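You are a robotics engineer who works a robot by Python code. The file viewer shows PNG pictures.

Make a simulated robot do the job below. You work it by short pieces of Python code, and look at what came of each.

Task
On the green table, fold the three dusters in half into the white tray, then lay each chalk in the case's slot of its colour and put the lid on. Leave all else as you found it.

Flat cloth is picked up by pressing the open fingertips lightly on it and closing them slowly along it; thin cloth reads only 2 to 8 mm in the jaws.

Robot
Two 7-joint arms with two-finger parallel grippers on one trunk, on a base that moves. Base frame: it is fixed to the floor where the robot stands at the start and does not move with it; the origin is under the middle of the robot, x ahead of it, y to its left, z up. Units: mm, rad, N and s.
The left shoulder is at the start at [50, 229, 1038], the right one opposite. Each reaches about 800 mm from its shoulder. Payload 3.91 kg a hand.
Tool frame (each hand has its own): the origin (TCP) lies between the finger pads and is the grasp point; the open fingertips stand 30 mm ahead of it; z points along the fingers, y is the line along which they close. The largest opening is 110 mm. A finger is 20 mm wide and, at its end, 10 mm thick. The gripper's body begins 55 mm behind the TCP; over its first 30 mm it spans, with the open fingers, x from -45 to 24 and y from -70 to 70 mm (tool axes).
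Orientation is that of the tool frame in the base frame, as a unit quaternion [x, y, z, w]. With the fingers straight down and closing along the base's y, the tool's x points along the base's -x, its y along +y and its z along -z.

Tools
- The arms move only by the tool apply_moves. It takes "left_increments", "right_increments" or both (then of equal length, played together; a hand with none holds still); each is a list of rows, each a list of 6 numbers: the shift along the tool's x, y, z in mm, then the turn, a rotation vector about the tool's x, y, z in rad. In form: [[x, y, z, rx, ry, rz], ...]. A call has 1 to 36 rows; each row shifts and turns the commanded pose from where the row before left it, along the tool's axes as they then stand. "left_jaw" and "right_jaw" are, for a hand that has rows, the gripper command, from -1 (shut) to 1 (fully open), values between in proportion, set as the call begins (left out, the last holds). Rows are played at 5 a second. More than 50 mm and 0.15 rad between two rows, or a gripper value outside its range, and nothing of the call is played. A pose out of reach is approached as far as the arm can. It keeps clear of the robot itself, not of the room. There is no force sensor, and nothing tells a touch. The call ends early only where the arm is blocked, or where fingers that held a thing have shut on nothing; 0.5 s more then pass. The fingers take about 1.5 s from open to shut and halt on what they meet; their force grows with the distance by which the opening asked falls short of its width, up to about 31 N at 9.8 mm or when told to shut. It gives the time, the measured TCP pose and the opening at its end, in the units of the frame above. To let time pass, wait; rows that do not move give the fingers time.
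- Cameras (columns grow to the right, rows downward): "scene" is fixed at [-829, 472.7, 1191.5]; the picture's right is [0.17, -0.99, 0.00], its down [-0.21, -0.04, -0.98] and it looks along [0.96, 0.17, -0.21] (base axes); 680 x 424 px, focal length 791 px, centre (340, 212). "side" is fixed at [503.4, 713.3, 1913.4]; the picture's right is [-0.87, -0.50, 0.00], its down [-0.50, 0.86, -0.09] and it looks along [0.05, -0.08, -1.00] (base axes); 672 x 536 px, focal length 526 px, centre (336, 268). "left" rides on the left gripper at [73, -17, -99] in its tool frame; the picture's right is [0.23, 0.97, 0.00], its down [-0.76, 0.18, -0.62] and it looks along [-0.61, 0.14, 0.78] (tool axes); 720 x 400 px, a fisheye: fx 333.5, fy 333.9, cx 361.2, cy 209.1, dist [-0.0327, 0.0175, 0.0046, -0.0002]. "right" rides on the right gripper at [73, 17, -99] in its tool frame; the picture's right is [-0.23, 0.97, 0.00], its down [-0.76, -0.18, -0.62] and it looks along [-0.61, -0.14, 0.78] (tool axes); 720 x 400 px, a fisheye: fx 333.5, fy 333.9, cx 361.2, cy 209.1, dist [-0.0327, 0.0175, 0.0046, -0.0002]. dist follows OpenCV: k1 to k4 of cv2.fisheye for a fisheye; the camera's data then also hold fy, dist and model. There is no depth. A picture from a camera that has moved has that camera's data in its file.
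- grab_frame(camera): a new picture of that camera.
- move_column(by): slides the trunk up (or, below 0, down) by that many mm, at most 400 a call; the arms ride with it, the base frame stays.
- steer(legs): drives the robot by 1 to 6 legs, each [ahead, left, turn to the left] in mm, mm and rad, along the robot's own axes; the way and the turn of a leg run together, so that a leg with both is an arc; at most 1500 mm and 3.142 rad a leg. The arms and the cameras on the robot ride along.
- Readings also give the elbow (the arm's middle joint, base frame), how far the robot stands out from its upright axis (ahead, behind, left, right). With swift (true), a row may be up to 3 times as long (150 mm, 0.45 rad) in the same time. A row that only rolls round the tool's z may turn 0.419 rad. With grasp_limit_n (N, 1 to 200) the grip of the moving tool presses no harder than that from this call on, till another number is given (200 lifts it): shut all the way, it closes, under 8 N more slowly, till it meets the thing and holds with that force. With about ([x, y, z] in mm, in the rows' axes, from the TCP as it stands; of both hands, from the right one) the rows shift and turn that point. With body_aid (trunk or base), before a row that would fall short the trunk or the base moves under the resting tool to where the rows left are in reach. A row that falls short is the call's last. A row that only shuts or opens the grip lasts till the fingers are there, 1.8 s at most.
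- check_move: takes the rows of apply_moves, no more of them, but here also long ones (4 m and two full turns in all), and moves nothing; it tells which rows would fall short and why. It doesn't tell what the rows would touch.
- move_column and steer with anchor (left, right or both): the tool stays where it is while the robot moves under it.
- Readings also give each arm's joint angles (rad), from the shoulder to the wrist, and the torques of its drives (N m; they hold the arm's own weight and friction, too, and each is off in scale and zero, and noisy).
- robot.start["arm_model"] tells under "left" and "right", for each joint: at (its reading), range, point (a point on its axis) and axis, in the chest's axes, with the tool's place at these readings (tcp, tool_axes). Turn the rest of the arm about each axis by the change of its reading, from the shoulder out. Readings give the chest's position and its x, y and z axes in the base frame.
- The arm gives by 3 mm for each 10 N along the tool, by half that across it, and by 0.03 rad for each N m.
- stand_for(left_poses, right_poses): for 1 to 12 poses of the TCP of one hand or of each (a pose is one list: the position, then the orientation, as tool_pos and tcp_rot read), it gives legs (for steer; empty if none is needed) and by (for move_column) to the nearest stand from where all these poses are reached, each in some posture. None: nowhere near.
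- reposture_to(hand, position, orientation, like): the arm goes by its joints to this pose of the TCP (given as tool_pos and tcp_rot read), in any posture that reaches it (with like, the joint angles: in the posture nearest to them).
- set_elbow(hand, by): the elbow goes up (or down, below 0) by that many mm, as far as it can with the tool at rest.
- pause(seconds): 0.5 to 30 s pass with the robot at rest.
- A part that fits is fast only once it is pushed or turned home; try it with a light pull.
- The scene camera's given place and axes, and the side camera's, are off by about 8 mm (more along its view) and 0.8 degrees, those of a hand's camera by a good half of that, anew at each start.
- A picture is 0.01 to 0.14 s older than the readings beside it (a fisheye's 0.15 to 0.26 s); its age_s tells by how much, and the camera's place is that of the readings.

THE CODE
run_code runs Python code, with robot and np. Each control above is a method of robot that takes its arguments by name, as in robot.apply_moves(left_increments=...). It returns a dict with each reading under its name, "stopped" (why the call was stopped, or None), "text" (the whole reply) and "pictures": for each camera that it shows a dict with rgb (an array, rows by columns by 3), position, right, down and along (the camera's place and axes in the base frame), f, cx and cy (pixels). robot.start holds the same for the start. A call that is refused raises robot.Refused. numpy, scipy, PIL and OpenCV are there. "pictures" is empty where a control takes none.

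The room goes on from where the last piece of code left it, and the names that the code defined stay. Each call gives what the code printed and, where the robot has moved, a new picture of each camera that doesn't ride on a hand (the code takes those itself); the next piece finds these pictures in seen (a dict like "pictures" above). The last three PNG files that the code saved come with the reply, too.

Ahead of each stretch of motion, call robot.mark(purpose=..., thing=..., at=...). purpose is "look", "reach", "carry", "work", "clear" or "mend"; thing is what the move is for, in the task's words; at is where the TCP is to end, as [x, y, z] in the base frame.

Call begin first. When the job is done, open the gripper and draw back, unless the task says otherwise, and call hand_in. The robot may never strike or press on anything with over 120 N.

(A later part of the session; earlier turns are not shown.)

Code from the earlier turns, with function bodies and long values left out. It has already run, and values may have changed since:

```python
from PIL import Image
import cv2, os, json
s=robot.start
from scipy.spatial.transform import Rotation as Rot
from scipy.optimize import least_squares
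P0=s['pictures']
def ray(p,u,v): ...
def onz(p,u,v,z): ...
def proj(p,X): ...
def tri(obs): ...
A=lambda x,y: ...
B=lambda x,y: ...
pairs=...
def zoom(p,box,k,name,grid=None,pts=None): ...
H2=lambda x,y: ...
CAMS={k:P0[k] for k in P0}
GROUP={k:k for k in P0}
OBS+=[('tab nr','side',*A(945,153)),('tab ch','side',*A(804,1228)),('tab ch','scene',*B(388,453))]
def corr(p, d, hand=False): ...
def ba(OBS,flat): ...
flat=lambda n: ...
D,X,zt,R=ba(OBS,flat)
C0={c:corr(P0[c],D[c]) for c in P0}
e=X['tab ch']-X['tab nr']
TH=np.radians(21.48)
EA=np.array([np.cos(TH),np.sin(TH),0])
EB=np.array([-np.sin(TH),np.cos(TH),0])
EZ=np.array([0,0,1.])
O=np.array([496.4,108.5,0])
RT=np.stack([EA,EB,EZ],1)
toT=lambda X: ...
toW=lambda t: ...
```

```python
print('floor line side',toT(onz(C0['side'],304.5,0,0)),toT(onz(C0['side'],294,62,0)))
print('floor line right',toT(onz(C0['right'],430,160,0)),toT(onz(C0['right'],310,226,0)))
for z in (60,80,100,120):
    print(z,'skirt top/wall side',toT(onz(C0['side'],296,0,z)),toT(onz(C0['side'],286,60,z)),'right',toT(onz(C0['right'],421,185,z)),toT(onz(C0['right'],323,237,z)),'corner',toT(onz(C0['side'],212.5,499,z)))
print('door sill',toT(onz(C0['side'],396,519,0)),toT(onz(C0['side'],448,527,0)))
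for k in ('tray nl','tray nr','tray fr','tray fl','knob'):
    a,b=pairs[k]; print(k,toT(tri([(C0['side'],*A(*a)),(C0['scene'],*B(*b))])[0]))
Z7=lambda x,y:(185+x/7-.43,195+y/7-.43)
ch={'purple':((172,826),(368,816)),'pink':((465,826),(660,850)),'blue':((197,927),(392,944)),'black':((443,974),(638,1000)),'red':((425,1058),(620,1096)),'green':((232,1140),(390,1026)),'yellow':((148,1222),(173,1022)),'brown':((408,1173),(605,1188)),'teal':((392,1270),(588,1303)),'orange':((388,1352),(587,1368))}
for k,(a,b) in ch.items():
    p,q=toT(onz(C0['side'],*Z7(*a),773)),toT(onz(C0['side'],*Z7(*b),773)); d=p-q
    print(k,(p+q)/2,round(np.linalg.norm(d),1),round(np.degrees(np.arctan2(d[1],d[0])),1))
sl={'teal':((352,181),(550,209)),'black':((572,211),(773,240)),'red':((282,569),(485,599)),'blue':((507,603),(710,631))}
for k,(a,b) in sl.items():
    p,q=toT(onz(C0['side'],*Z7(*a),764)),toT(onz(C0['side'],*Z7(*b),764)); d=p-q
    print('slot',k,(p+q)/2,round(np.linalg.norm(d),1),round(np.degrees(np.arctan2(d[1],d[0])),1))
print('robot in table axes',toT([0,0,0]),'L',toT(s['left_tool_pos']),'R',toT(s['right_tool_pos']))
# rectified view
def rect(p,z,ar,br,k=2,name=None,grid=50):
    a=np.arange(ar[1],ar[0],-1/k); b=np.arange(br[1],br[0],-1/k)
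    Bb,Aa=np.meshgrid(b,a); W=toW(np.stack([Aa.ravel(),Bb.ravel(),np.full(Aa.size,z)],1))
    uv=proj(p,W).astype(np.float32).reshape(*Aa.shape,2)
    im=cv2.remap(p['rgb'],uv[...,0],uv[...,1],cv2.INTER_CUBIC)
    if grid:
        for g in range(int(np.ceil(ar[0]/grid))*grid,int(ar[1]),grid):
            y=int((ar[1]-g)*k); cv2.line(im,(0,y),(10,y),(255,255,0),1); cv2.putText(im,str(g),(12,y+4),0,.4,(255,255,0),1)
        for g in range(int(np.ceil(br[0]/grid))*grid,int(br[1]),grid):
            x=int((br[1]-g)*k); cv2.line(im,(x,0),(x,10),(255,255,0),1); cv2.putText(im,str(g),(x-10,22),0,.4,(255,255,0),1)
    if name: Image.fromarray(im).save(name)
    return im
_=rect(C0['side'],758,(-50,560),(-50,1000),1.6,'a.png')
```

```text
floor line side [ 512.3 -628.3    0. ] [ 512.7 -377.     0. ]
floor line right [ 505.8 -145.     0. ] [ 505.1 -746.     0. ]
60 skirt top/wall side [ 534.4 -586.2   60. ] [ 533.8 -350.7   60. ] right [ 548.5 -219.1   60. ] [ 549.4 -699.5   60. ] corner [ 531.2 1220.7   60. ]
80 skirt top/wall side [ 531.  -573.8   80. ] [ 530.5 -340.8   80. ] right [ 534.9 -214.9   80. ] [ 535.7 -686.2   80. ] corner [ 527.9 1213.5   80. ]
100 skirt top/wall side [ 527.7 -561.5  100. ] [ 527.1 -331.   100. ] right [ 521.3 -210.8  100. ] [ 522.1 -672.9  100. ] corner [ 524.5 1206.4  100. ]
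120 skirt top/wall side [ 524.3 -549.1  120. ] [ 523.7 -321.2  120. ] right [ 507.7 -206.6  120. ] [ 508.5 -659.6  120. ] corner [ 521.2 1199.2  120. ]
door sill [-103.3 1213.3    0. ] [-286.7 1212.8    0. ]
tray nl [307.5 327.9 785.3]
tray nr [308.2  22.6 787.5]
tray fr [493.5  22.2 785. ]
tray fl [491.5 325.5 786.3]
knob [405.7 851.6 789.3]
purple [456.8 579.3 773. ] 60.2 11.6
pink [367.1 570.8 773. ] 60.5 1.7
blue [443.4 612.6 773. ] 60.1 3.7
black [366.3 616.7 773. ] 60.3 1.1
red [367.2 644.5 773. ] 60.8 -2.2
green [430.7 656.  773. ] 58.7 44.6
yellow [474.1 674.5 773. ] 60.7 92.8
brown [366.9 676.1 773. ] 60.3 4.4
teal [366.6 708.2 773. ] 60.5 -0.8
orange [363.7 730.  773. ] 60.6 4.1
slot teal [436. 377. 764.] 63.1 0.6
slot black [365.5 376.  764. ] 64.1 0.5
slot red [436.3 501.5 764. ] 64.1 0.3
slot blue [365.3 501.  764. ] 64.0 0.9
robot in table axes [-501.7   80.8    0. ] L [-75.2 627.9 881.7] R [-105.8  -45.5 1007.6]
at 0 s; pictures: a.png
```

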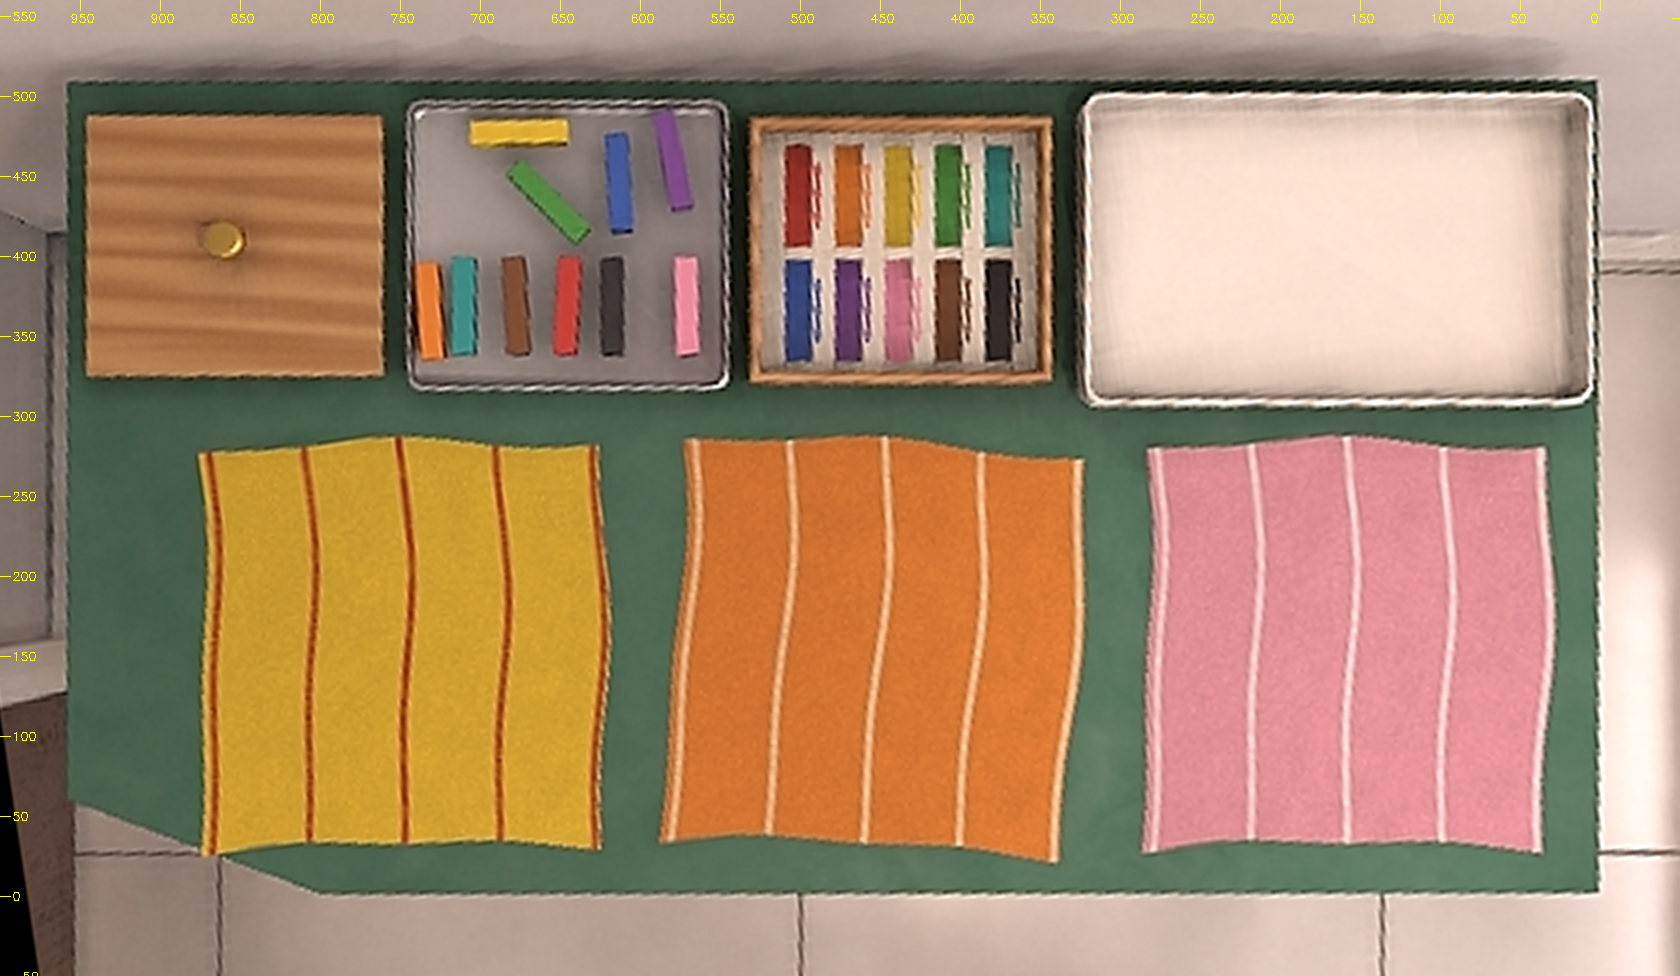

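```python
AM=s['arm_model']
def fk(hand,q,pts=False):
    m=AM[hand]; Rm=np.eye(3); t=np.zeros(3); P=[]
    for i in range(7):
        p=np.array(m['point'][i]); ax=np.array(m['axis'][i]); ax=ax/np.linalg.norm(ax)
        P.append(Rm@p+t)
        Ri=Rot.from_rotvec(ax*(q[i]-m['at'][i])).as_matrix()
        t=t+Rm@(p-Ri@p); Rm=Rm@Ri
    T=Rm@np.array(m['tcp'])+t; Ra=Rm@np.array(m['tool_axes']).T
    return (T,Ra,P) if pts else (T,Ra)
for e in (0.035,0.2,0.4,0.6,0.8,1.0):
    q=list(AM['left']['at']); q[3]=e; T,Ra,P=fk('left',q,True); print(e,np.linalg.norm(P[5]-P[1]).round(1),np.linalg.norm(T-P[5]).round(1))
def ori(yaw,lean=0,leandir=0):
    # tool down; yaw 0: tool x toward robot (-a), closing along b. lean: fingers point toward direction leandir (table axes)
    R0=np.array([[-1,0,0],[0,1,0],[0,0,-1.]])
    ld=np.radians(leandir); ax=np.array([np.sin(ld),-np.cos(ld),0])
    return RT@Rot.from_rotvec(ax*np.radians(lean)).as_matrix()@Rot.from_euler('z',yaw,degrees=True).as_matrix()@R0
def pose(t,Rm): return list(toW(t))+list(Rot.from_matrix(Rm).as_quat())
print(RT.T@ori(-90,25))
def show(r):
    if r is None: print(None); return
    print({k:v for k,v in r.items() if k not in('pictures',)})
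L=[pose((157,248,787),ori(-90)),pose((450,266,900),ori(-90,25)),pose((345,266,795),ori(-90,25))]
Rr=[pose((157,64,787),ori(90)),pose((450,82,900),ori(90,25)),pose((345,82,795),ori(90,25))]
show(robot.stand_for(left_poses=L,right_poses=Rr))
L2=L+[pose((157,544,787),ori(-90))];R2=Rr+[pose((157,360,787),ori(90))]
show(robot.stand_for(left_poses=L2,right_poses=R2))
L3=L2+[pose((157,839,787),ori(-90))];R3=R2+[pose((157,655,787),ori(90))]
show(robot.stand_for(left_poses=L3,right_poses=R3))
show(robot.stand_for(left_poses=[pose((450,580,790),ori(0,0)),pose((436,376,790),ori(0,0)),pose((366,730,790),ori(0,0))]))
```

```text
0.035 610.6 190.0
0.2 610.9 190.0
0.4 605.8 190.0
0.6 594.6 190.0
0.8 577.4 190.0
1.0 554.5 190.0
[[-0.   0.9  0.4]
 [ 1.   0.   0. ]
 [-0.   0.4 -0.9]]
{'stopped': None, 'text': 'legs: [[225.0, 300.0, 0.0], [0.0, 0.0, 0.262]]\nby: 0.0', 'legs': [[225.0, 300.0, 0.0], [0.0, 0.0, 0.262]], 'by': 0.0}
{'stopped': None, 'text': 'legs: [[225.0, 300.0, 0.0], [0.0, 0.0, 0.262]]\nby: 0.0', 'legs': [[225.0, 300.0, 0.0], [0.0, 0.0, 0.262]], 'by': 0.0}
{'stopped': None, 'text': 'legs: None\nby: None', 'legs': None, 'by': None}
{'stopped': None, 'text': 'legs: [[150.0, 375.0, 0.0], [0.0, 0.0, -0.524]]\nby: 0.0', 'legs': [[150.0, 375.0, 0.0], [0.0, 0.0, -0.524]], 'by': 0.0}
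at 0 s; pictures: scene, side
```

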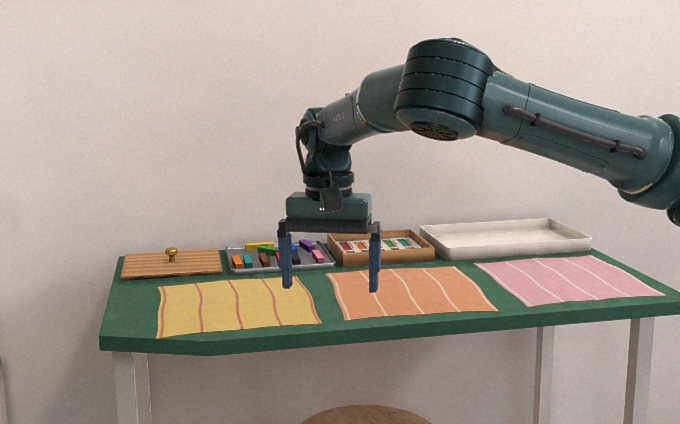

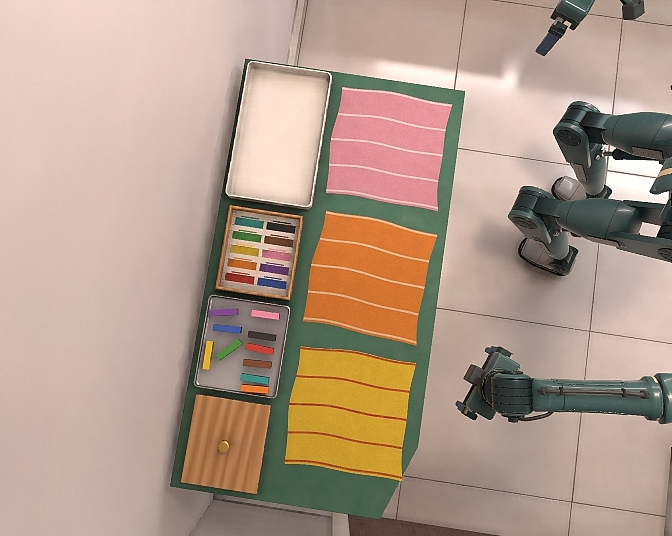

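```python
ST={'r':s}
def upd(r,quiet=False):
    ST['r']=r
    if not quiet:
        print('t',r['time_s'],'stopped:',r['stopped'])
        for h in('left','right'):
            print(' ',h,toT(r[h+'_tool_pos']),'gap',r[h+'_finger_gap'],'elbow',toT(r[h+'_elbow']),'q',r[h+'_joint angles'])
    return r
def base():
    r=ST['r']; c=np.array(r['chest position']); ax=np.array(r['chest axes'][0]); return c,np.arctan2(ax[1],ax[0])
def leg_to(a,b,head=None):
    r=ST['r']; c,_=base(); h=r['robot x, y, heading'][2]
    head=TH if head is None else TH+np.radians(head)
    d=(toW((a,b,0))-c)[:2]; dth=head-h; m=h+dth/2; k=np.sinc(dth/2/np.pi)
    v=np.array([[np.cos(m),np.sin(m)],[-np.sin(m),np.cos(m)]])@d/k
    return [float(v[0]),float(v[1]),float(dth)]
lg=leg_to(-180,270); print(lg)
robot.mark(purpose='reach',thing='pink duster',at=list(toW((157,248,787))))
r=upd(robot.steer(legs=[lg])); print(r['text']); print(toT(r['chest position']))
```

```text
[282.20156876380565, 247.6630906341545, 0.376896723328382]
t 3.0 stopped: None
  left [ 17.1 939.7 881.8] gap 110.0 elbow [-227.   778.6 1140. ] q [0.82, 2.103, -1.173, 1.555, 1.95, -1.319, -0.522]
  right [ 238.8  303.2 1007.8] gap 110.0 elbow [ 164.1   16.6 1150.8] q [1.939, 0.159, -1.517, 1.496, -1.21, 1.71, -1.775]
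time_s: 3.0
left_tool_pos: [168.2, 989.2, 881.8]
left_tcp_rot: [-0.19, 0.982, -0.004, 0.002]
left_finger_gap: 110.0
left_joint angles: [0.82, 2.103, -1.173, 1.555, 1.95, -1.319, -0.522]
left_joint torques: [0.04, 9.64, 5.46, -1.41, 0.07, 0.0, 0.13]
left_elbow: [0.1, 749.9, 1140.0]
right_tool_pos: [607.6, 478.1, 1007.8]
right_tcp_rot: [-0.192, 0.981, -0.002, -0.002]
right_finger_gap: 110.0
right_joint angles: [1.939, 0.159, -1.517, 1.496, -1.21, 1.71, -1.775]
right_joint torques: [11.92, 1.45, 7.22, -0.91, -0.1, 0.01, 0.33]
right_elbow: [643.0, 184.0, 1150.8]
trunk travel left (down, up): [-258.0, 245.0]
robot x, y, heading: [232.4, 298.6, 0.384]
stands out: [460.0, 300.0, 740.0, 310.0]
chest position: [233.4, 298.7, 1038.2]
chest axes: [[0.9282, 0.372, -0.0001], [-0.372, 0.9282, -0.0002], [0.0, 0.0002, 1.0]]
[-175.1  273.3 1038.2]
at 3 s; pictures: scene, side
```

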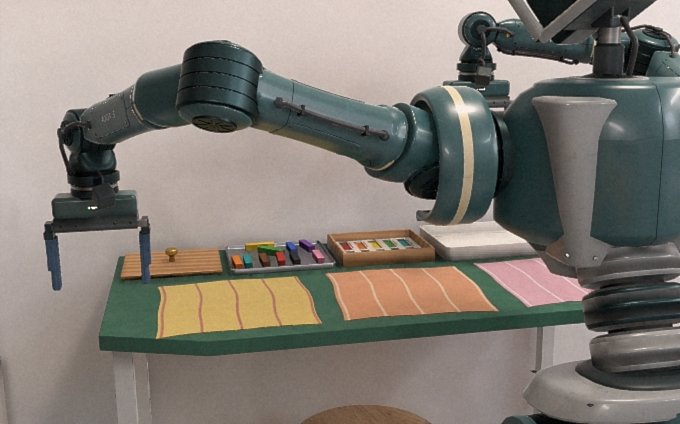

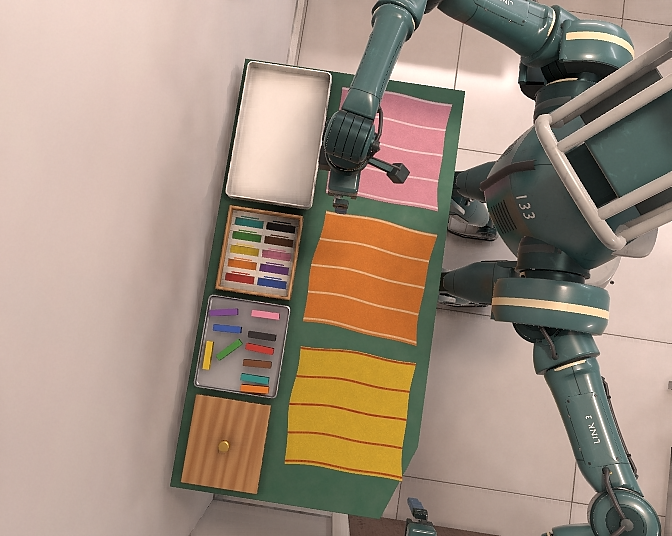

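```python
def snap(cam,name=None,k=2,fn=None):
    r=robot.grab_frame(camera=cam); p=r['pictures'][cam]
    if name: CAMS[name]=p; GROUP[name]=cam
    if fn: Image.fromarray(p['rgb']).resize((int(p['rgb'].shape[1]*k),int(p['rgb'].shape[0]*k)),Image.BICUBIC).save(fn)
    return p
snap('left','L1',fn='l.png'); snap('right','R1',fn='r.png')
CAMS['S1']=seen['scene'];GROUP['S1']='scene';CAMS['T1']=seen['side'];GROUP['T1']='side'
```

```text
at 3 s; pictures: l.png, r.png
```

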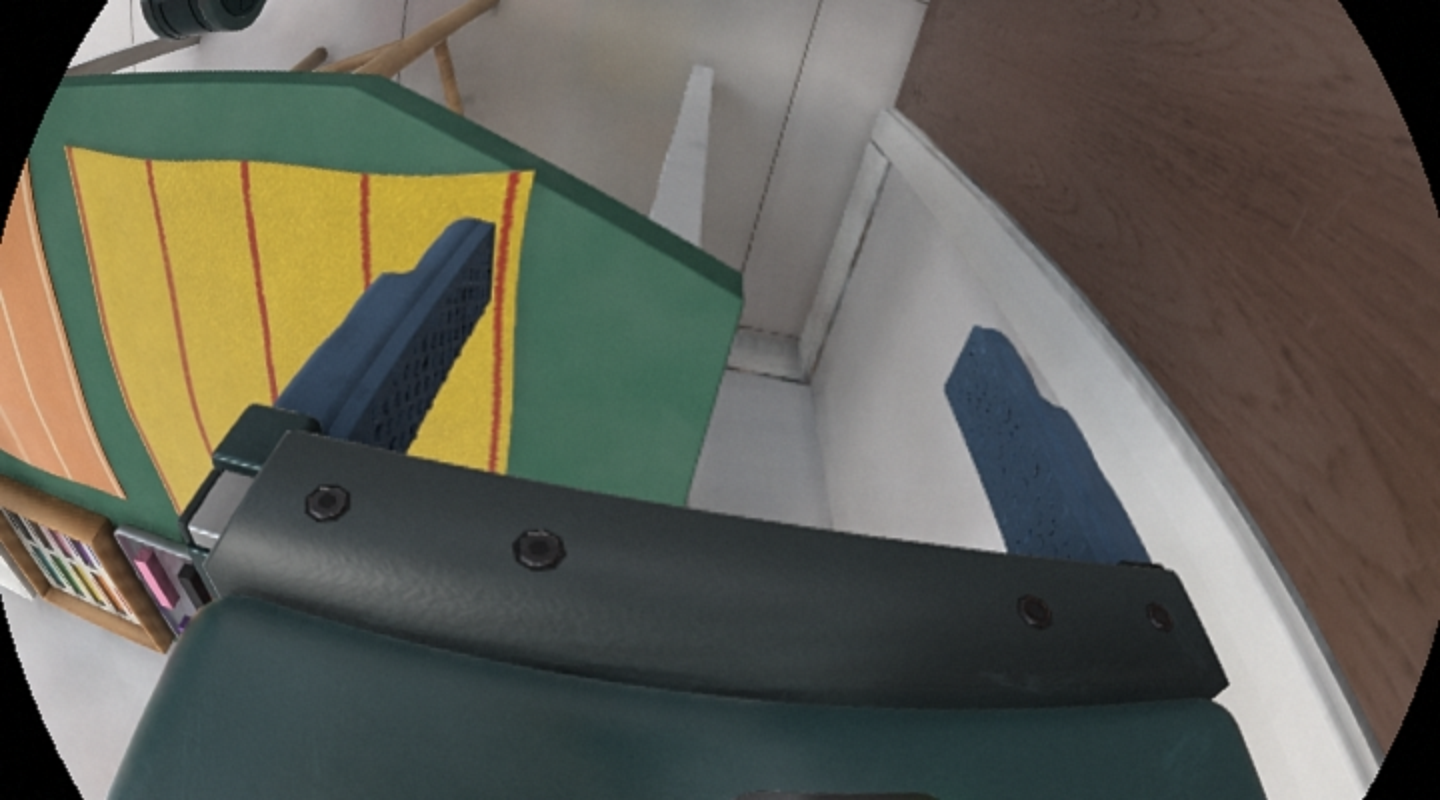

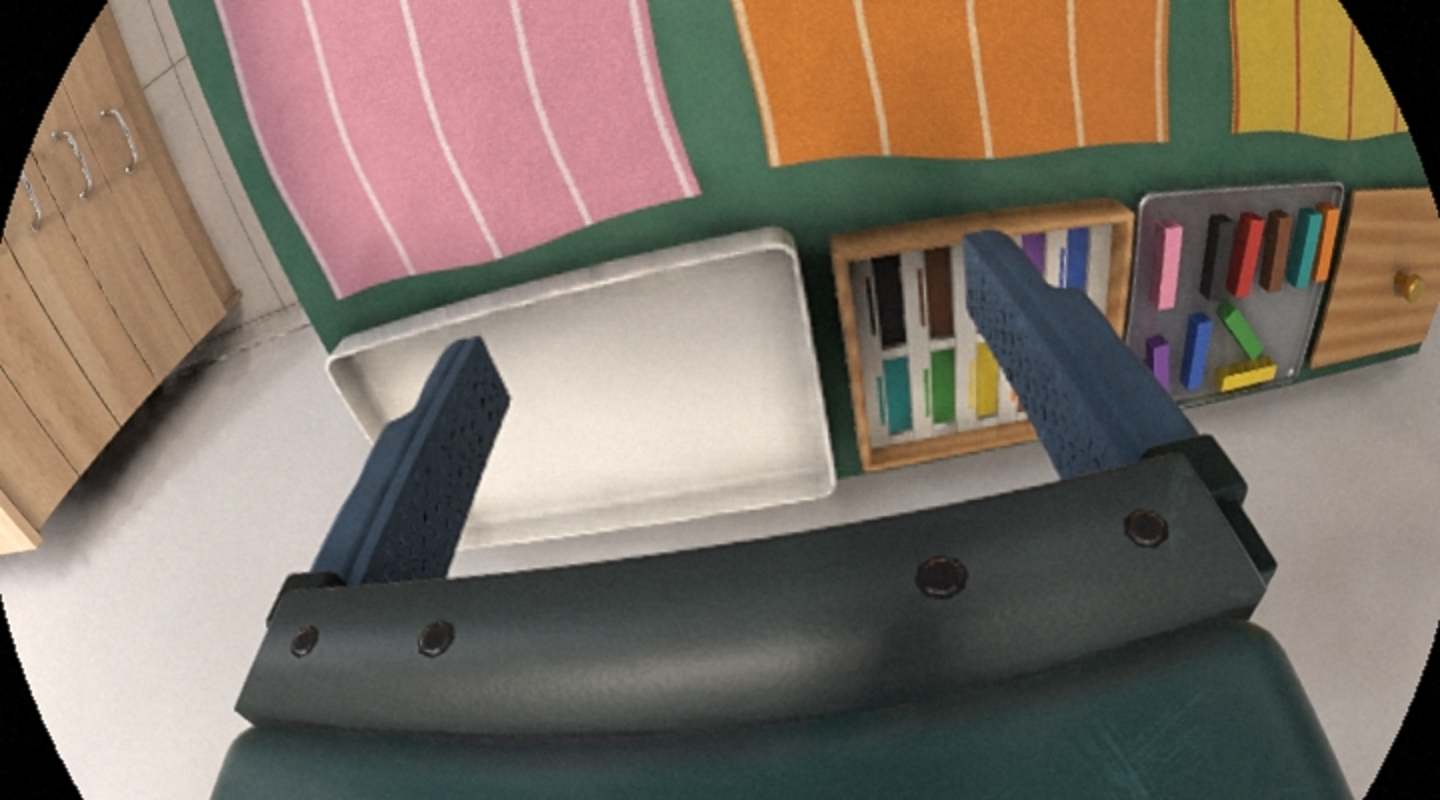

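```python
def toolpose(r,h): return np.array(r[h+'_tool_pos']),Rot.from_quat(r[h+'_tcp_rot']).as_matrix()
for k,a in {'ye nr':(65,146),'ye nl':(535,170),'tab ch':(352,86),'tab nl':(743,297),'or fl':(126,499)}.items(): OBS.append((k,'L1',*H2(*a)))
for k,a in {'pink fr':(337,299),'pink fl':(700,194),'or fr':(771,167),'or fl':(1169,142),'ye fr':(1232,134),'case nr':(831,238),'case fr':(866,471),'case nl':(1134,209),'lid nr':(1353,192),'lid fr':(1311,367),'tab fl':(1418,352)}.items(): OBS.append((k,'R1',*H2(*a)))
D,X,zt,R=ba(OBS,flat)
print(zt,np.sqrt(np.mean(R.fun[:2*len(OBS)]**2))*.6)
for g in D: print(g,D[g][:3],np.degrees(D[g][3:]).round(2).tolist())
for n in X: print(n,toT(X[n]))
for h,nm,px in(('right','R1',[(481,338),(510,398),(964,238),(967,312)]),('left','L1',[(495,224),(491,298),(975,327),(944,388)])):
    p,Rm=toolpose(ST['r'],h)
    pts=np.array([[10,-55,30],[-10,-55,30],[10,55,30],[-10,55,30]])@Rm.T+p
    print(h,'nominal',proj(CAMS[nm],pts).ravel(),'\n fit',proj(corr(CAMS[nm],D[h]),pts).ravel(),'\n seen',np.array([H2(*a) for a in px]).ravel())
```

```text
758.5794437924003 0.5666095664148889
left [-0.9  1.3  1.5] [0.03, 0.32, 0.29]
right [ 1.8  0.8 -0.5] [-0.03, 0.16, 0.38]
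scene [ 1.2  0.4 -3. ] [-0.52, -0.27, 0.57]
side [ 7.5 -1.8  2.1] [0.12, 0.31, -0.17]
case fl [479.2 531.9 786.8]
case fr [480.3 350.  785.5]
case nl [318.1 531.  787.1]
case nr [310.1 348.2 788.8]
lid fl [484.6 942.8 769.7]
lid fr [484.8 759.9 767.8]
lid nl [323.2 942.8 768.6]
lid nr [326.1 759.7 766. ]
or fl [285.8 571.7 760.3]
or fr [273.4 324.8 760.2]
or nl [ 34.1 588.1 760.2]
or nr [ 22.2 339.7 759.9]
pink fl [280.4 284.3 760.6]
pink fr [280.7  36.1 760.2]
pink nl [ 28.8 286.9 759.9]
pink nr [ 29.2  39.2 760.1]
tab ch [  0.5 799.2 758.6]
tab fl [507.9 957.9 758.4]
tab nl [ 59.4 957.6 758.4]
tab nr [  0.3   1.6 758.1]
ye fl [275.6 875.7 760.1]
ye fr [282.5 626.2 760. ]
ye nl [ 24.4 874.4 760. ]
ye nr [ 29.8 625.2 760.3]
right nominal [241.4 168.2 257.4 201.  478.  118.9 480.1 157.9] 
 fit [237.2 167.4 253.5 200.  472.3 116.2 474.9 155.3] 
 seen [240.2 168.8 254.8 198.8 481.8 118.8 483.2 155.8]
left nominal [242.  119.7 240.2 158.4 478.  168.4 462.1 201.1] 
 fit [240.6 116.5 238.8 155.7 478.6 164.8 462.7 198. ] 
 seen [247.2 111.8 245.2 148.8 487.2 163.2 471.8 193.8]
at 3 s; pictures: none, as the robot has not moved
```

```python
OBS=[o for o in OBS if not(o[0]=='case nr' and o[1]=='R1')]
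from scipy.interpolate import PchipInterpolator
CMD={}
def sync(hs=('left','right')):
    for h in hs: CMD[h]=toolpose(ST['r'],h)
sync()
def path(h,wps,n,ts=None,ease=True):
    # wps: list of (table position, rotation matrix); returns n poses in the base frame
    p0,R0=CMD[h]; P=np.array([p0]+[toW(w[0]) for w in wps]); Rs=[R0]+[w[1] for w in wps]
    rv=[Rot.from_matrix(Rs[i].T@Rs[i+1]).as_rotvec() for i in range(len(wps))]
    if ts is None:
        d=[max(np.linalg.norm(P[i+1]-P[i]),np.linalg.norm(rv[i])*300,1e-3) for i in range(len(wps))]; ts=np.cumsum(d)/np.sum(d)
    ts=np.r_[0,ts]; u=np.arange(1,n+1)/n
    if ease and n>3:
        v=np.minimum(1,np.minimum(np.arange(1,n+1),np.arange(n,0,-1))/2.5); u=np.cumsum(v)/v.sum()
    Pi=PchipInterpolator(ts,P)(u) if len(wps)>1 else P[0]+np.outer(u,P[1]-P[0])
    out=[]
    for k,uu in enumerate(u):
        i=min(np.searchsorted(ts,uu-1e-9)-1,len(wps)-1); i=max(i,0); f=(uu-ts[i])/(ts[i+1]-ts[i])
        out.append((Pi[k],Rs[i]@Rot.from_rotvec(rv[i]*f).as_matrix()))
    return out
def rows(h,poses):
    p,Rm=CMD[h]; out=[]
    for q,Rq in poses:
        out.append([float(x) for x in np.r_[Rm.T@(q-p),Rot.from_matrix(Rm.T@Rq).as_rotvec()]]); p,Rm=q,Rq
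    return out
def plan(L=None,R=None,n=None,ts=None,vmax=45,wmax=0.14,ease=True):
    W={h:w for h,w in(('left',L),('right',R)) if w}
    for m in ([n] if n else range(1,37)):
        PS={h:path(h,w,m,ts,ease) for h,w in W.items()}; RW={h:rows(h,PS[h]) for h in W}
        a=np.array(sum(RW.values(),[]))
        if np.linalg.norm(a[:,:3],axis=1).max()<=vmax and np.linalg.norm(a[:,3:],axis=1).max()<=wmax: break
    return PS,RW
def chk(**k):
    PS,RW=plan(**k); r=robot.check_move(**{h+'_increments':RW[h] for h in RW}); print(len(list(RW.values())[0]),'rows:',r['text'])
jaw=lambda mm: float(np.clip(mm/55-1,-1,1))
def go(L=None,R=None,n=None,ts=None,vmax=45,wmax=0.14,ease=True,jl=None,jr=None,quiet=False,**kw):
    PS,RW=plan(L,R,n,ts,vmax,wmax,ease); a={h+'_increments':RW[h] for h in RW}
    if jl is not None: a['left_jaw']=jaw(jl)
    if jr is not None: a['right_jaw']=jaw(jr)
    r=robot.apply_moves(**a,**kw); ST['r']=r
    for h in PS: CMD[h]=PS[h][-1]
    if not quiet or r['stopped']:
        print('t',r['time_s'],'rows',len(list(RW.values())[0]),'stopped:',r['stopped'])
        for h in PS:
            p,Rm=toolpose(r,h)
            print(' ',h,toT(p),'err',(p-CMD[h][0])@RT,np.degrees(RT.T@Rot.from_matrix(Rm@CMD[h][1].T).as_rotvec()),'gap',r[h+'_finger_gap'],'elb',toT(r[h+'_elbow']).round(),'\n    q',r[h+'_joint angles'],'tq',r[h+'_joint torques'])
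        if r['stopped']: print(r['text'])
    return r
here=lambda h:(toT(CMD[h][0]),CMD[h][1])
ZT=758.5
Lw=[((150,560,890),ori(-50)),((156.5,247,ZT+30+30),ori(-90))]
Rw=[((190,130,920),ori(55)),((156.5,63,ZT+30+30),ori(90))]
chk(L=Lw,R=Rw,ts=[.55,1])
```

```text
19 rows: right hand would fall short: row 14, 15, 16, 17, 18, 19 (row 14: joint 7 at its end (1 is at the shoulder); short by 9.0 mm and 0.035 rad; another posture of the arm reaches the last pose; with body_aid the robot looks for a place from which the rows are in reach)
at 3 s; pictures: scene, side
```

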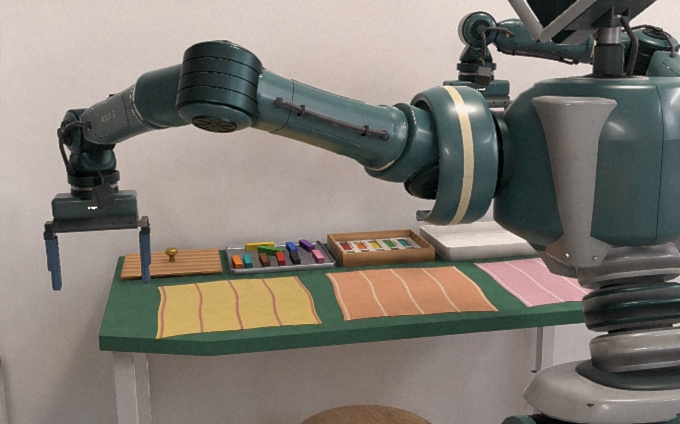

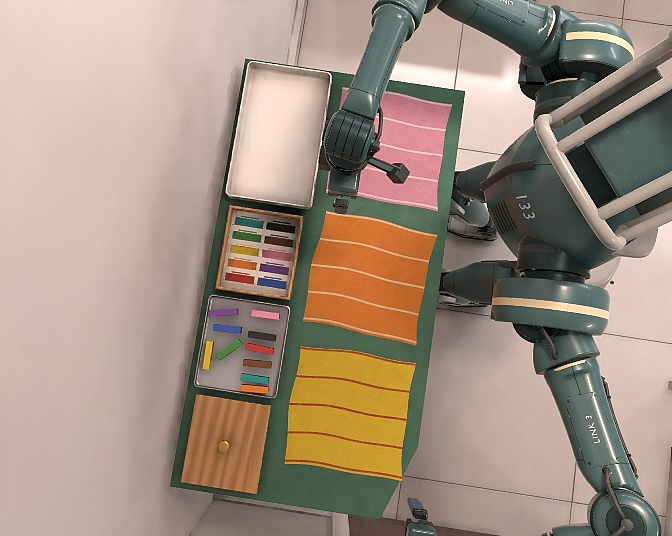

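```python
def chkseq(L=None,R=None):
    a={}
    for h,w in(('left',L),('right',R)):
        if w: a[h+'_increments']=rows(h,[(toW(p),Rm) for p,Rm in w])
    print(robot.check_move(**a)['text'])
def two(a,b,z,lean=0,yaw=0,w=92):
    d=np.array([-np.sin(np.radians(yaw)),np.cos(np.radians(yaw)),0])*w; c=np.array([a,b,z]); Rm=ori(-90+yaw,lean,yaw)
    return (c+d,Rm),(c-d,Rm)
seq=[two(156.5,155,818),two(156.5,155,787),two(170,155,940),two(450,174,930,20),two(450,174,890,20),two(345,174,795,25),two(330,174,870,20),two(157,452,820,0,3),two(157,452,787,0,3),two(170,452,940),two(450,174,930,20)]
chkseq(L=[((150,560,890),ori(-50))]+[x[0] for x in seq],R=[((190,130,920),ori(-50))]+[x[1] for x in seq])
```

```text
every row is in reach
at 3 s; pictures: scene, side
```

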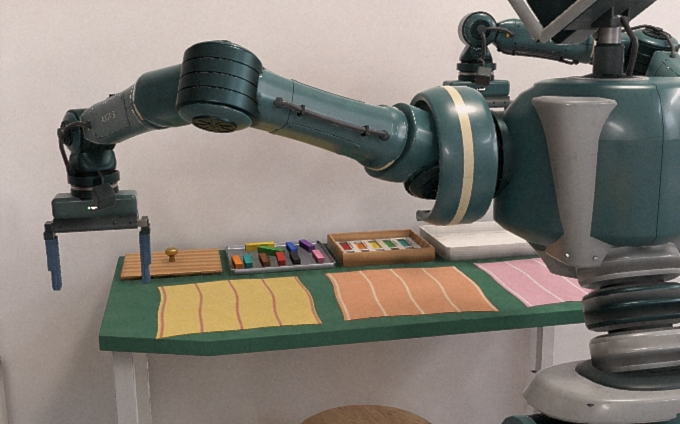

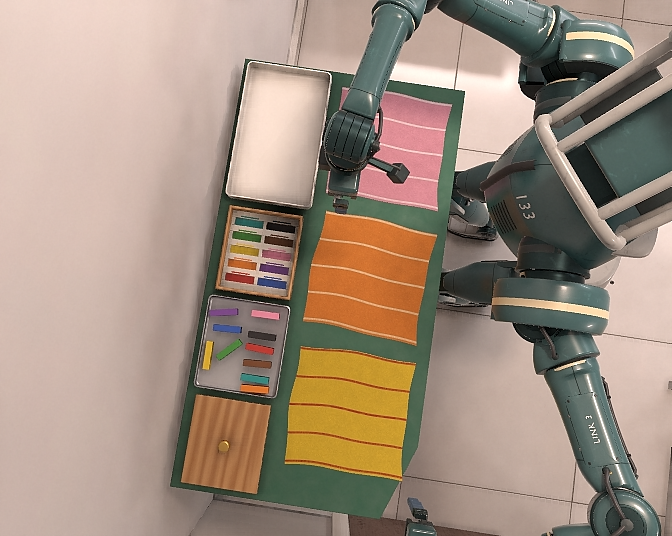

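```python
l,r_=two(156.5,155,ZT+30+25)
robot.mark(purpose='reach',thing='pink duster',at=list(toW((156.5,247,787))))
go(L=[((150,560,890),ori(-50)),l],R=[((190,130,920),ori(-50)),r_],ts=[.55,1],jl=48,jr=48)
snap('left','L2',fn='l.png'); snap('right','R2',fn='r.png')
```

```text
t 7.3 rows 19 stopped: None
  left [156.2 247.2 813.8] err [-0.3  0.2  0.3] [-0.  -0.2 -0.1] gap 47.6 elb [173. 545. 969.] 
    q [1.339, 0.195, -1.471, 1.922, 1.37, -1.698, 0.122] tq [10.3, -0.89, 6.16, 1.97, 0.09, 0.02, 0.17]
  right [156.3  63.4 813.4] err [-0.2  0.4 -0.1] [ 0.1 -0.1  0. ] gap 47.8 elb [  50. -213. 1059.] 
    q [1.724, 1.042, -1.88, 2.313, -1.635, 1.389, -0.3] tq [8.86, -1.01, 6.65, 1.26, -0.04, 0.04, 0.3]
at 7 s; pictures: scene, side, l.png, r.png
```

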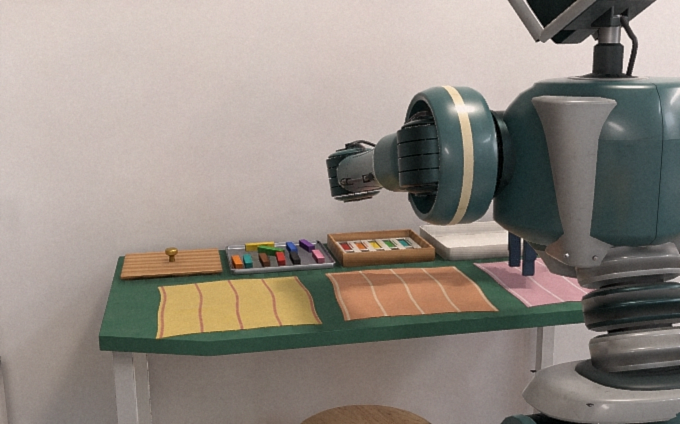

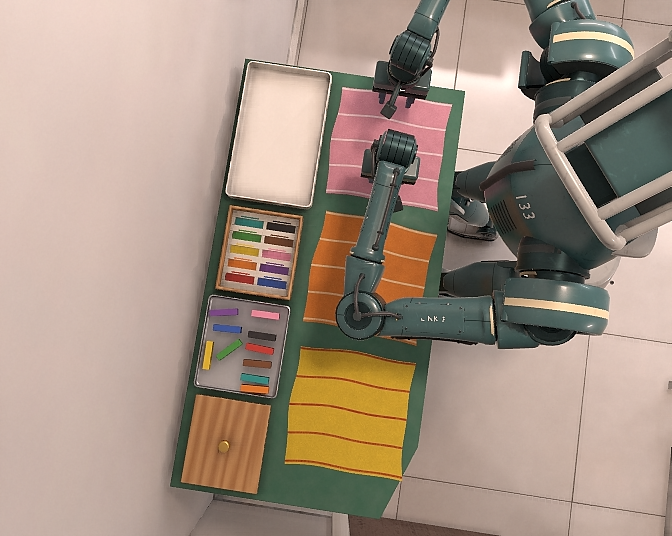

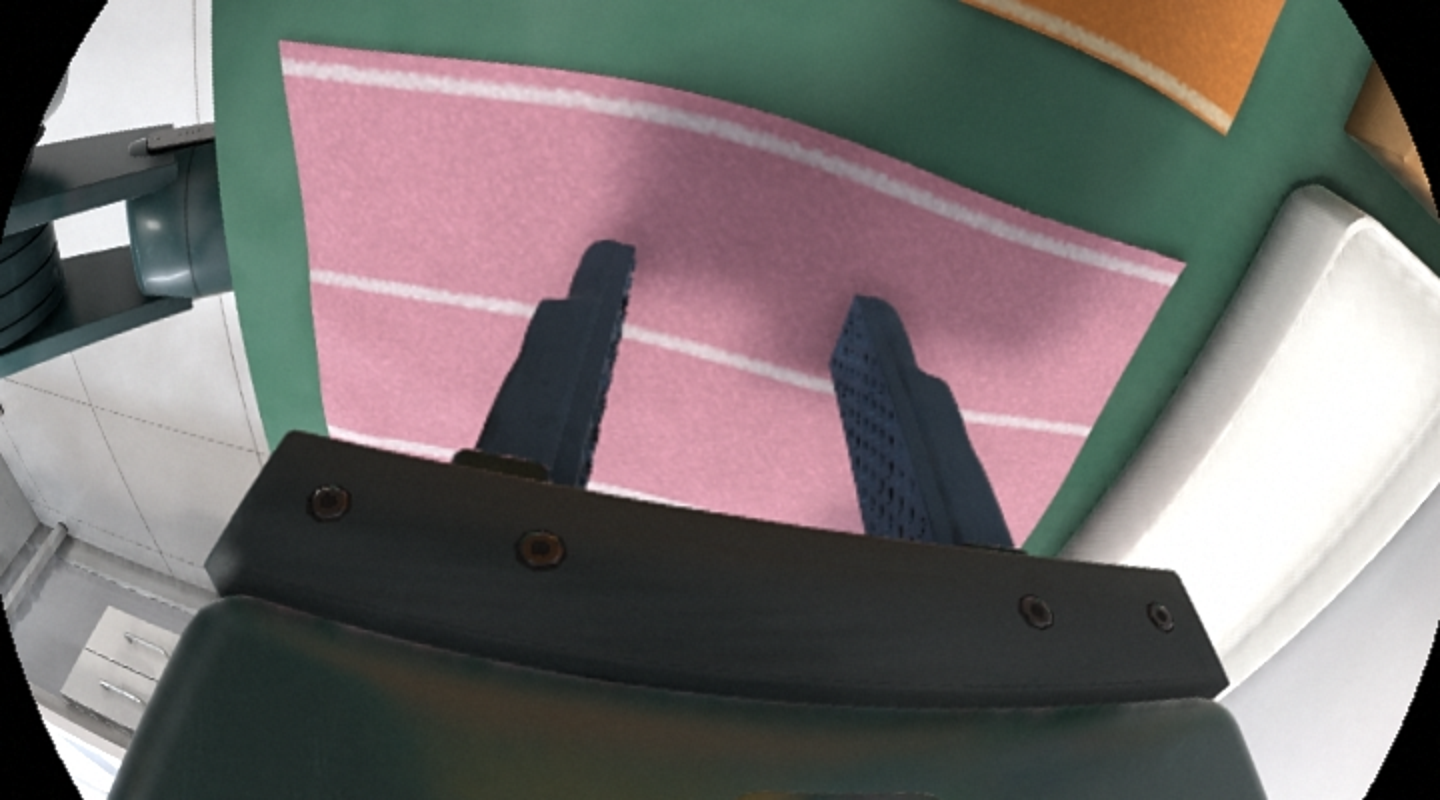

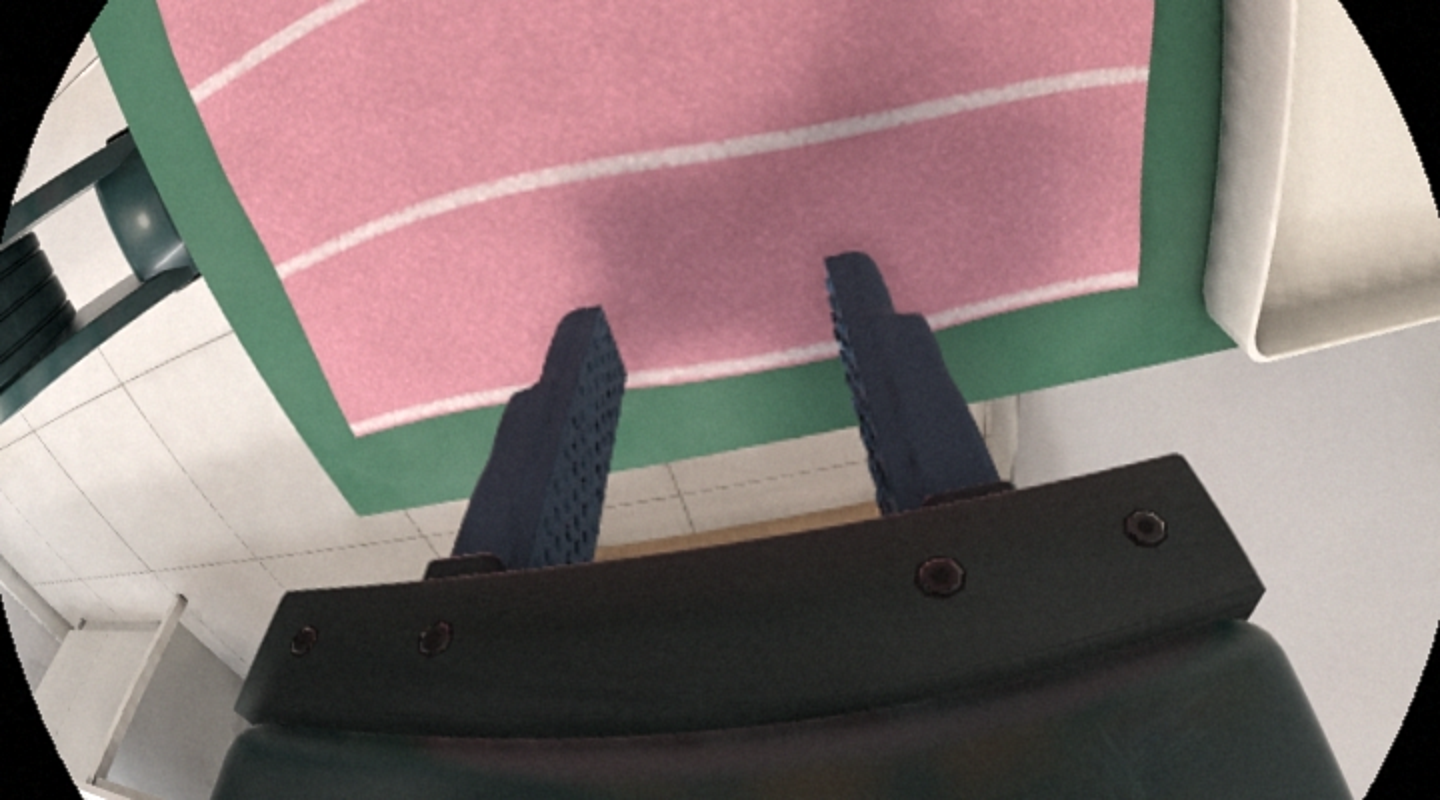

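```python
FOBS=[] # hand, xsign, ysign, gap, u, v
for h,px in(('right',[(481,338),(510,398),(964,238),(967,312)]),('left',[(495,224),(491,298),(975,327),(944,388)])):
    for (sx,sy),a in zip([(1,-1),(-1,-1),(1,1),(-1,1)],px): FOBS.append((h,sx,sy,110,*H2(*a)))
FOBS+=[('left',1,-1,47.6,*H2(635,247)),('left',1,1,47.6,*H2(855,295)),('left',-1,1,47.6,*H2(830,362)),('right',1,-1,47.8,*H2(600,306)),('right',-1,-1,47.8,*H2(627,375)),('right',1,1,47.8,*H2(824,258))]
for k,a in {'pink nl':(279,40),'pink fl':(1187,263),'or fr':(1229,135)}.items(): OBS.append((k,'L2',*H2(*a)))
for k,a in {'pink nr':(355,437),'pink fr':(1138,287),'tab nr':(358,515)}.items(): OBS.append((k,'R2',*H2(*a)))
MOUNT={}
for h,nm in(('left','L2'),('right','R2')):
    p,Rm=toolpose(ST['r'],h); c=CAMS[nm]; q=dict(c); q['position']=Rm.T@(c['position']-p)
    for k in('right','down','along'): q[k]=Rm.T@c[k]
    MOUNT[h]=q; print(h,q['position'],np.round(q['along'],3).tolist())
def armcorr(p,e):
    q=dict(p); Rw=Rot.from_rotvec(e[3:]).as_matrix(); q['position']=p['position']+e[:3]
    for k in('right','down','along'): q[k]=Rw@p[k]
    return q
def ba2(OBS,flat,sig=0.6):
    names=sorted({o[0] for o in OBS}); groups=['left','right','scene','side']; hp=sorted({o[1] for o in OBS if GROUP[o[1]] in('left','right')})
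    X0=[]
    for n in names:
        ob=[(CAMS[o[1]],o[2],o[3]) for o in OBS if o[0]==n]
        X0.append(X[n] if n in X else (tri(ob)[0] if len(ob)>1 else onz(*ob[0],765)))
    x0=np.r_[np.zeros(24+6*len(hp)),np.ravel(X0),9,0,29,758]; i0=24+6*len(hp)
    byc={c:[o for o in OBS if o[1]==c] for c in sorted({o[1] for o in OBS})}
    def un(x): return {g:x[6*i:6*i+6] for i,g in enumerate(groups)},{c:x[24+6*i:30+6*i] for i,c in enumerate(hp)},dict(zip(names,x[i0:-4].reshape(-1,3)))
    def f(x):
        D,E,XX=un(x); r=[]
        for c,ob in byc.items():
            C=corr(CAMS[c],D[GROUP[c]])
            if c in E: C=armcorr(C,E[c])
            r.append(((proj(C,[XX[o[0]] for o in ob])-[o[2:] for o in ob])/sig).ravel())
        for h in('left','right'):
            fo=[o for o in FOBS if o[0]==h]
            r.append(((proj(corr(MOUNT[h],D[h]),[(o[1]*x[-4],o[2]*(o[3]/2+x[-3]),x[-2]) for o in fo])-[o[4:] for o in fo])/0.8).ravel())
        for g in groups:
            sp,sr=(6,0.009) if g in('side','scene') else (3,0.006)
            r.append(D[g][:3]/sp); r.append(D[g][3:]/sr)
        for c in hp: r.append(E[c][:3]/2.0); r.append(E[c][3:]/0.004)
        r.append([(XX[n][2]-x[-1]-flat(n))/0.5 for n in names if flat(n) is not None])
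        r.append([(x[-4]-9.5)/1,x[-3]/.7,(x[-2]-29.5)/1])
        return np.concatenate(r)
    R=least_squares(f,x0,loss='soft_l1',x_scale='jac'); D,E,XX=un(R.x)
    print('table z',R.x[-1].round(1),'finger',R.x[-4:-1],'rms',(np.sqrt(np.mean(R.fun[:2*len(OBS)]**2))*sig).round(2),'finger rms',(np.sqrt(np.mean(R.fun[2*len(OBS):2*len(OBS)+2*len(FOBS)]**2))*.8).round(2))
    for g in D: print(g,D[g][:3],np.degrees(D[g][3:]).round(2).tolist())
    for g in E: print(g,'arm err',E[g][:3]@RT,np.degrees(E[g][3:]@RT).round(2).tolist())
    return D,E,XX,R.x[-1]
D,E,X,zt=ba2(OBS,flat)
for n in X: print(n,toT(X[n]),end='; ')
```

```text
left [ 73.5 -17.4 -99.2] [-0.607, 0.142, 0.782]
right [ 74.   17.1 -98.6] [-0.608, -0.142, 0.781]
table z 759.9 finger [ 9.4  1.  29.5] rms 0.39 finger rms 0.45
left [-3.9  3.7  1.1] [0.01, 0.27, 0.07]
right [0.1 1.2 0.9] [-0.07, 0.17, 0.18]
scene [ 2.  -1.6 -0.1] [-0.55, -0.24, 0.56]
side [ 6.  -2.3  3.4] [0.16, 0.39, -0.17]
L1 arm err [-0.9  0.3 -0.9] [0.19, 0.12, -0.17]
L2 arm err [-2.1 -4.7 -3.9] [-0.07, 0.08, 0.24]
R1 arm err [-1.  -0.3  0.7] [0.22, 0.0, -0.1]
R2 arm err [ 3.6 -0.5  1.4] [-0.07, -0.1, -0.04]
left arm err [-0.2  1.5 -0.5] [0.18, 0.04, -0.17]
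right arm err [1.7 1.2 2. ] [0.04, -0.07, -0.06]
case fl [478.6 530.4 788. ]; case fr [479.5 348.7 786.3]; case nl [317.6 529.5 787.5]; case nr [319.4 347.8 788.6]; lid fl [483.9 940.3 770.9]; lid fr [483.8 758.  768.9]; lid nl [323.  940.4 769.8]; lid nr [325.3 757.7 767.3]; or fl [285.5 570.1 761.5]; or fr [273.1 323.2 761.6]; or nl [ 34.7 586.4 761.6]; or nr [ 23.  338.4 761.4]; pink fl [280.1 283.1 761.8]; pink fr [280.1  36.1 761.5]; pink nl [ 29.3 286.3 761.4]; pink nr [ 29.   38.3 761.7]; tab ch [  1.4 797.4 760. ]; tab fl [506.7 955.4 759.8]; tab nl [ 60.1 955.3 759.8]; tab nr [  1.8   1.  759.1]; ye fl [275.5 873.4 761.4]; ye fr [281.9 624.3 761.3]; ye nl [ 25.2 872.3 761.4]; ye nr [ 30.6 623.6 761.5];
at 7 s; pictures: none, as the robot has not moved
```

```python
go(L=[((158.5,249,793),ori(-90))],R=[((153.2,63,787.7),ori(-90))],n=5)
```

```text
t 8.5 rows 5 stopped: None
  left [158.5 249.1 793.8] err [0.  0.1 0.8] [-0.1 -0.2 -0.1] gap 47.6 elb [171. 549. 960.] 
    q [1.306, 0.208, -1.504, 1.911, 1.326, -1.665, 0.103] tq [9.98, -0.77, 5.6, 1.89, 0.07, -0.05, 0.11]
  right [153.3  63.3 789.8] err [0.1 0.3 2.1] [0. 0. 0.] gap 47.8 elb [  53. -211. 1053.] 
    q [1.691, 1.031, -1.943, 2.307, -1.707, 1.332, -0.284] tq [6.53, -1.39, 4.54, 1.25, -0.1, -0.17, 0.32]
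at 9 s; pictures: scene, side
```

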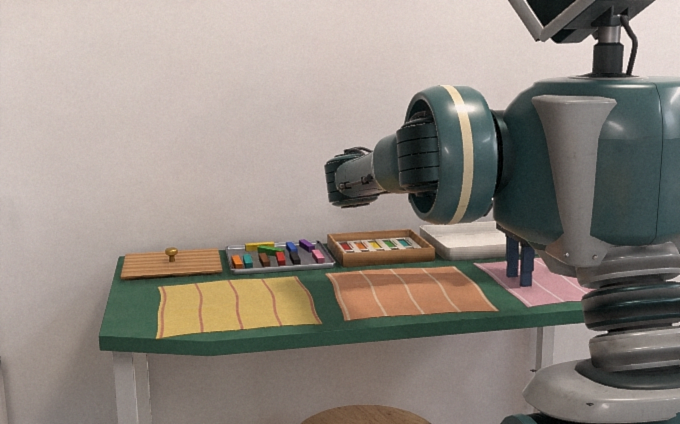

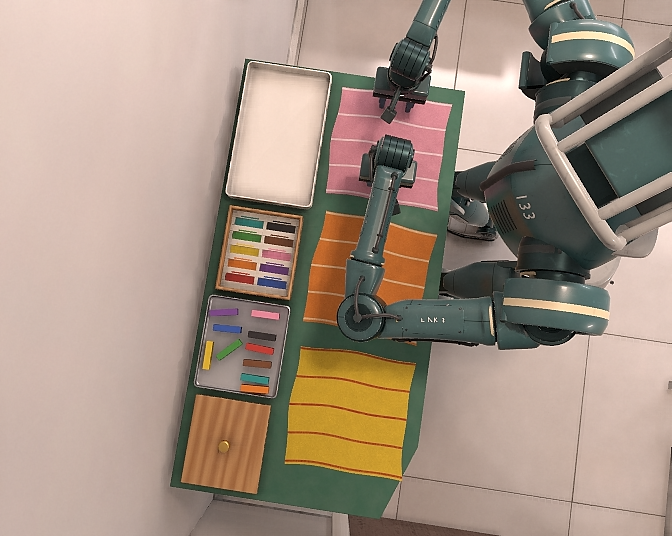

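```python
robot.mark(purpose='work',thing='pink duster',at=list(toW((158.5,249,792))))
go(L=[((158.5,249,791.5),ori(-90))],R=[here('right')],n=1,quiet=True)
def pinch(steps=(36,24,0)):
    for g in steps:
        r=go(L=[here('left')],R=[here('right')],n=1,jl=g,jr=g,quiet=(g!=0))
pinch()
snap('left',fn='l.png'); snap('right',fn='r.png')
```

```text
t 15.9 rows 1 stopped: None
  left [158.3 248.5 793.6] err [-0.2 -0.5  2.1] [-0.3 -0.2  0. ] gap 3.9 elb [170. 549. 959.] 
    q [1.304, 0.208, -1.503, 1.911, 1.323, -1.663, 0.105] tq [9.38, -0.84, 4.27, 1.51, -0.03, -0.05, 0.09]
  right [153.4  63.8 789.4] err [0.2 0.8 1.7] [-0.2 -0.3 -0.3] gap 2.1 elb [  54. -210. 1053.] 
    q [1.689, 1.028, -1.941, 2.309, -1.712, 1.333, -0.272] tq [6.92, -0.66, 3.52, 1.42, -0.02, 0.4, 0.35]
at 16 s; pictures: scene, side, l.png, r.png
```

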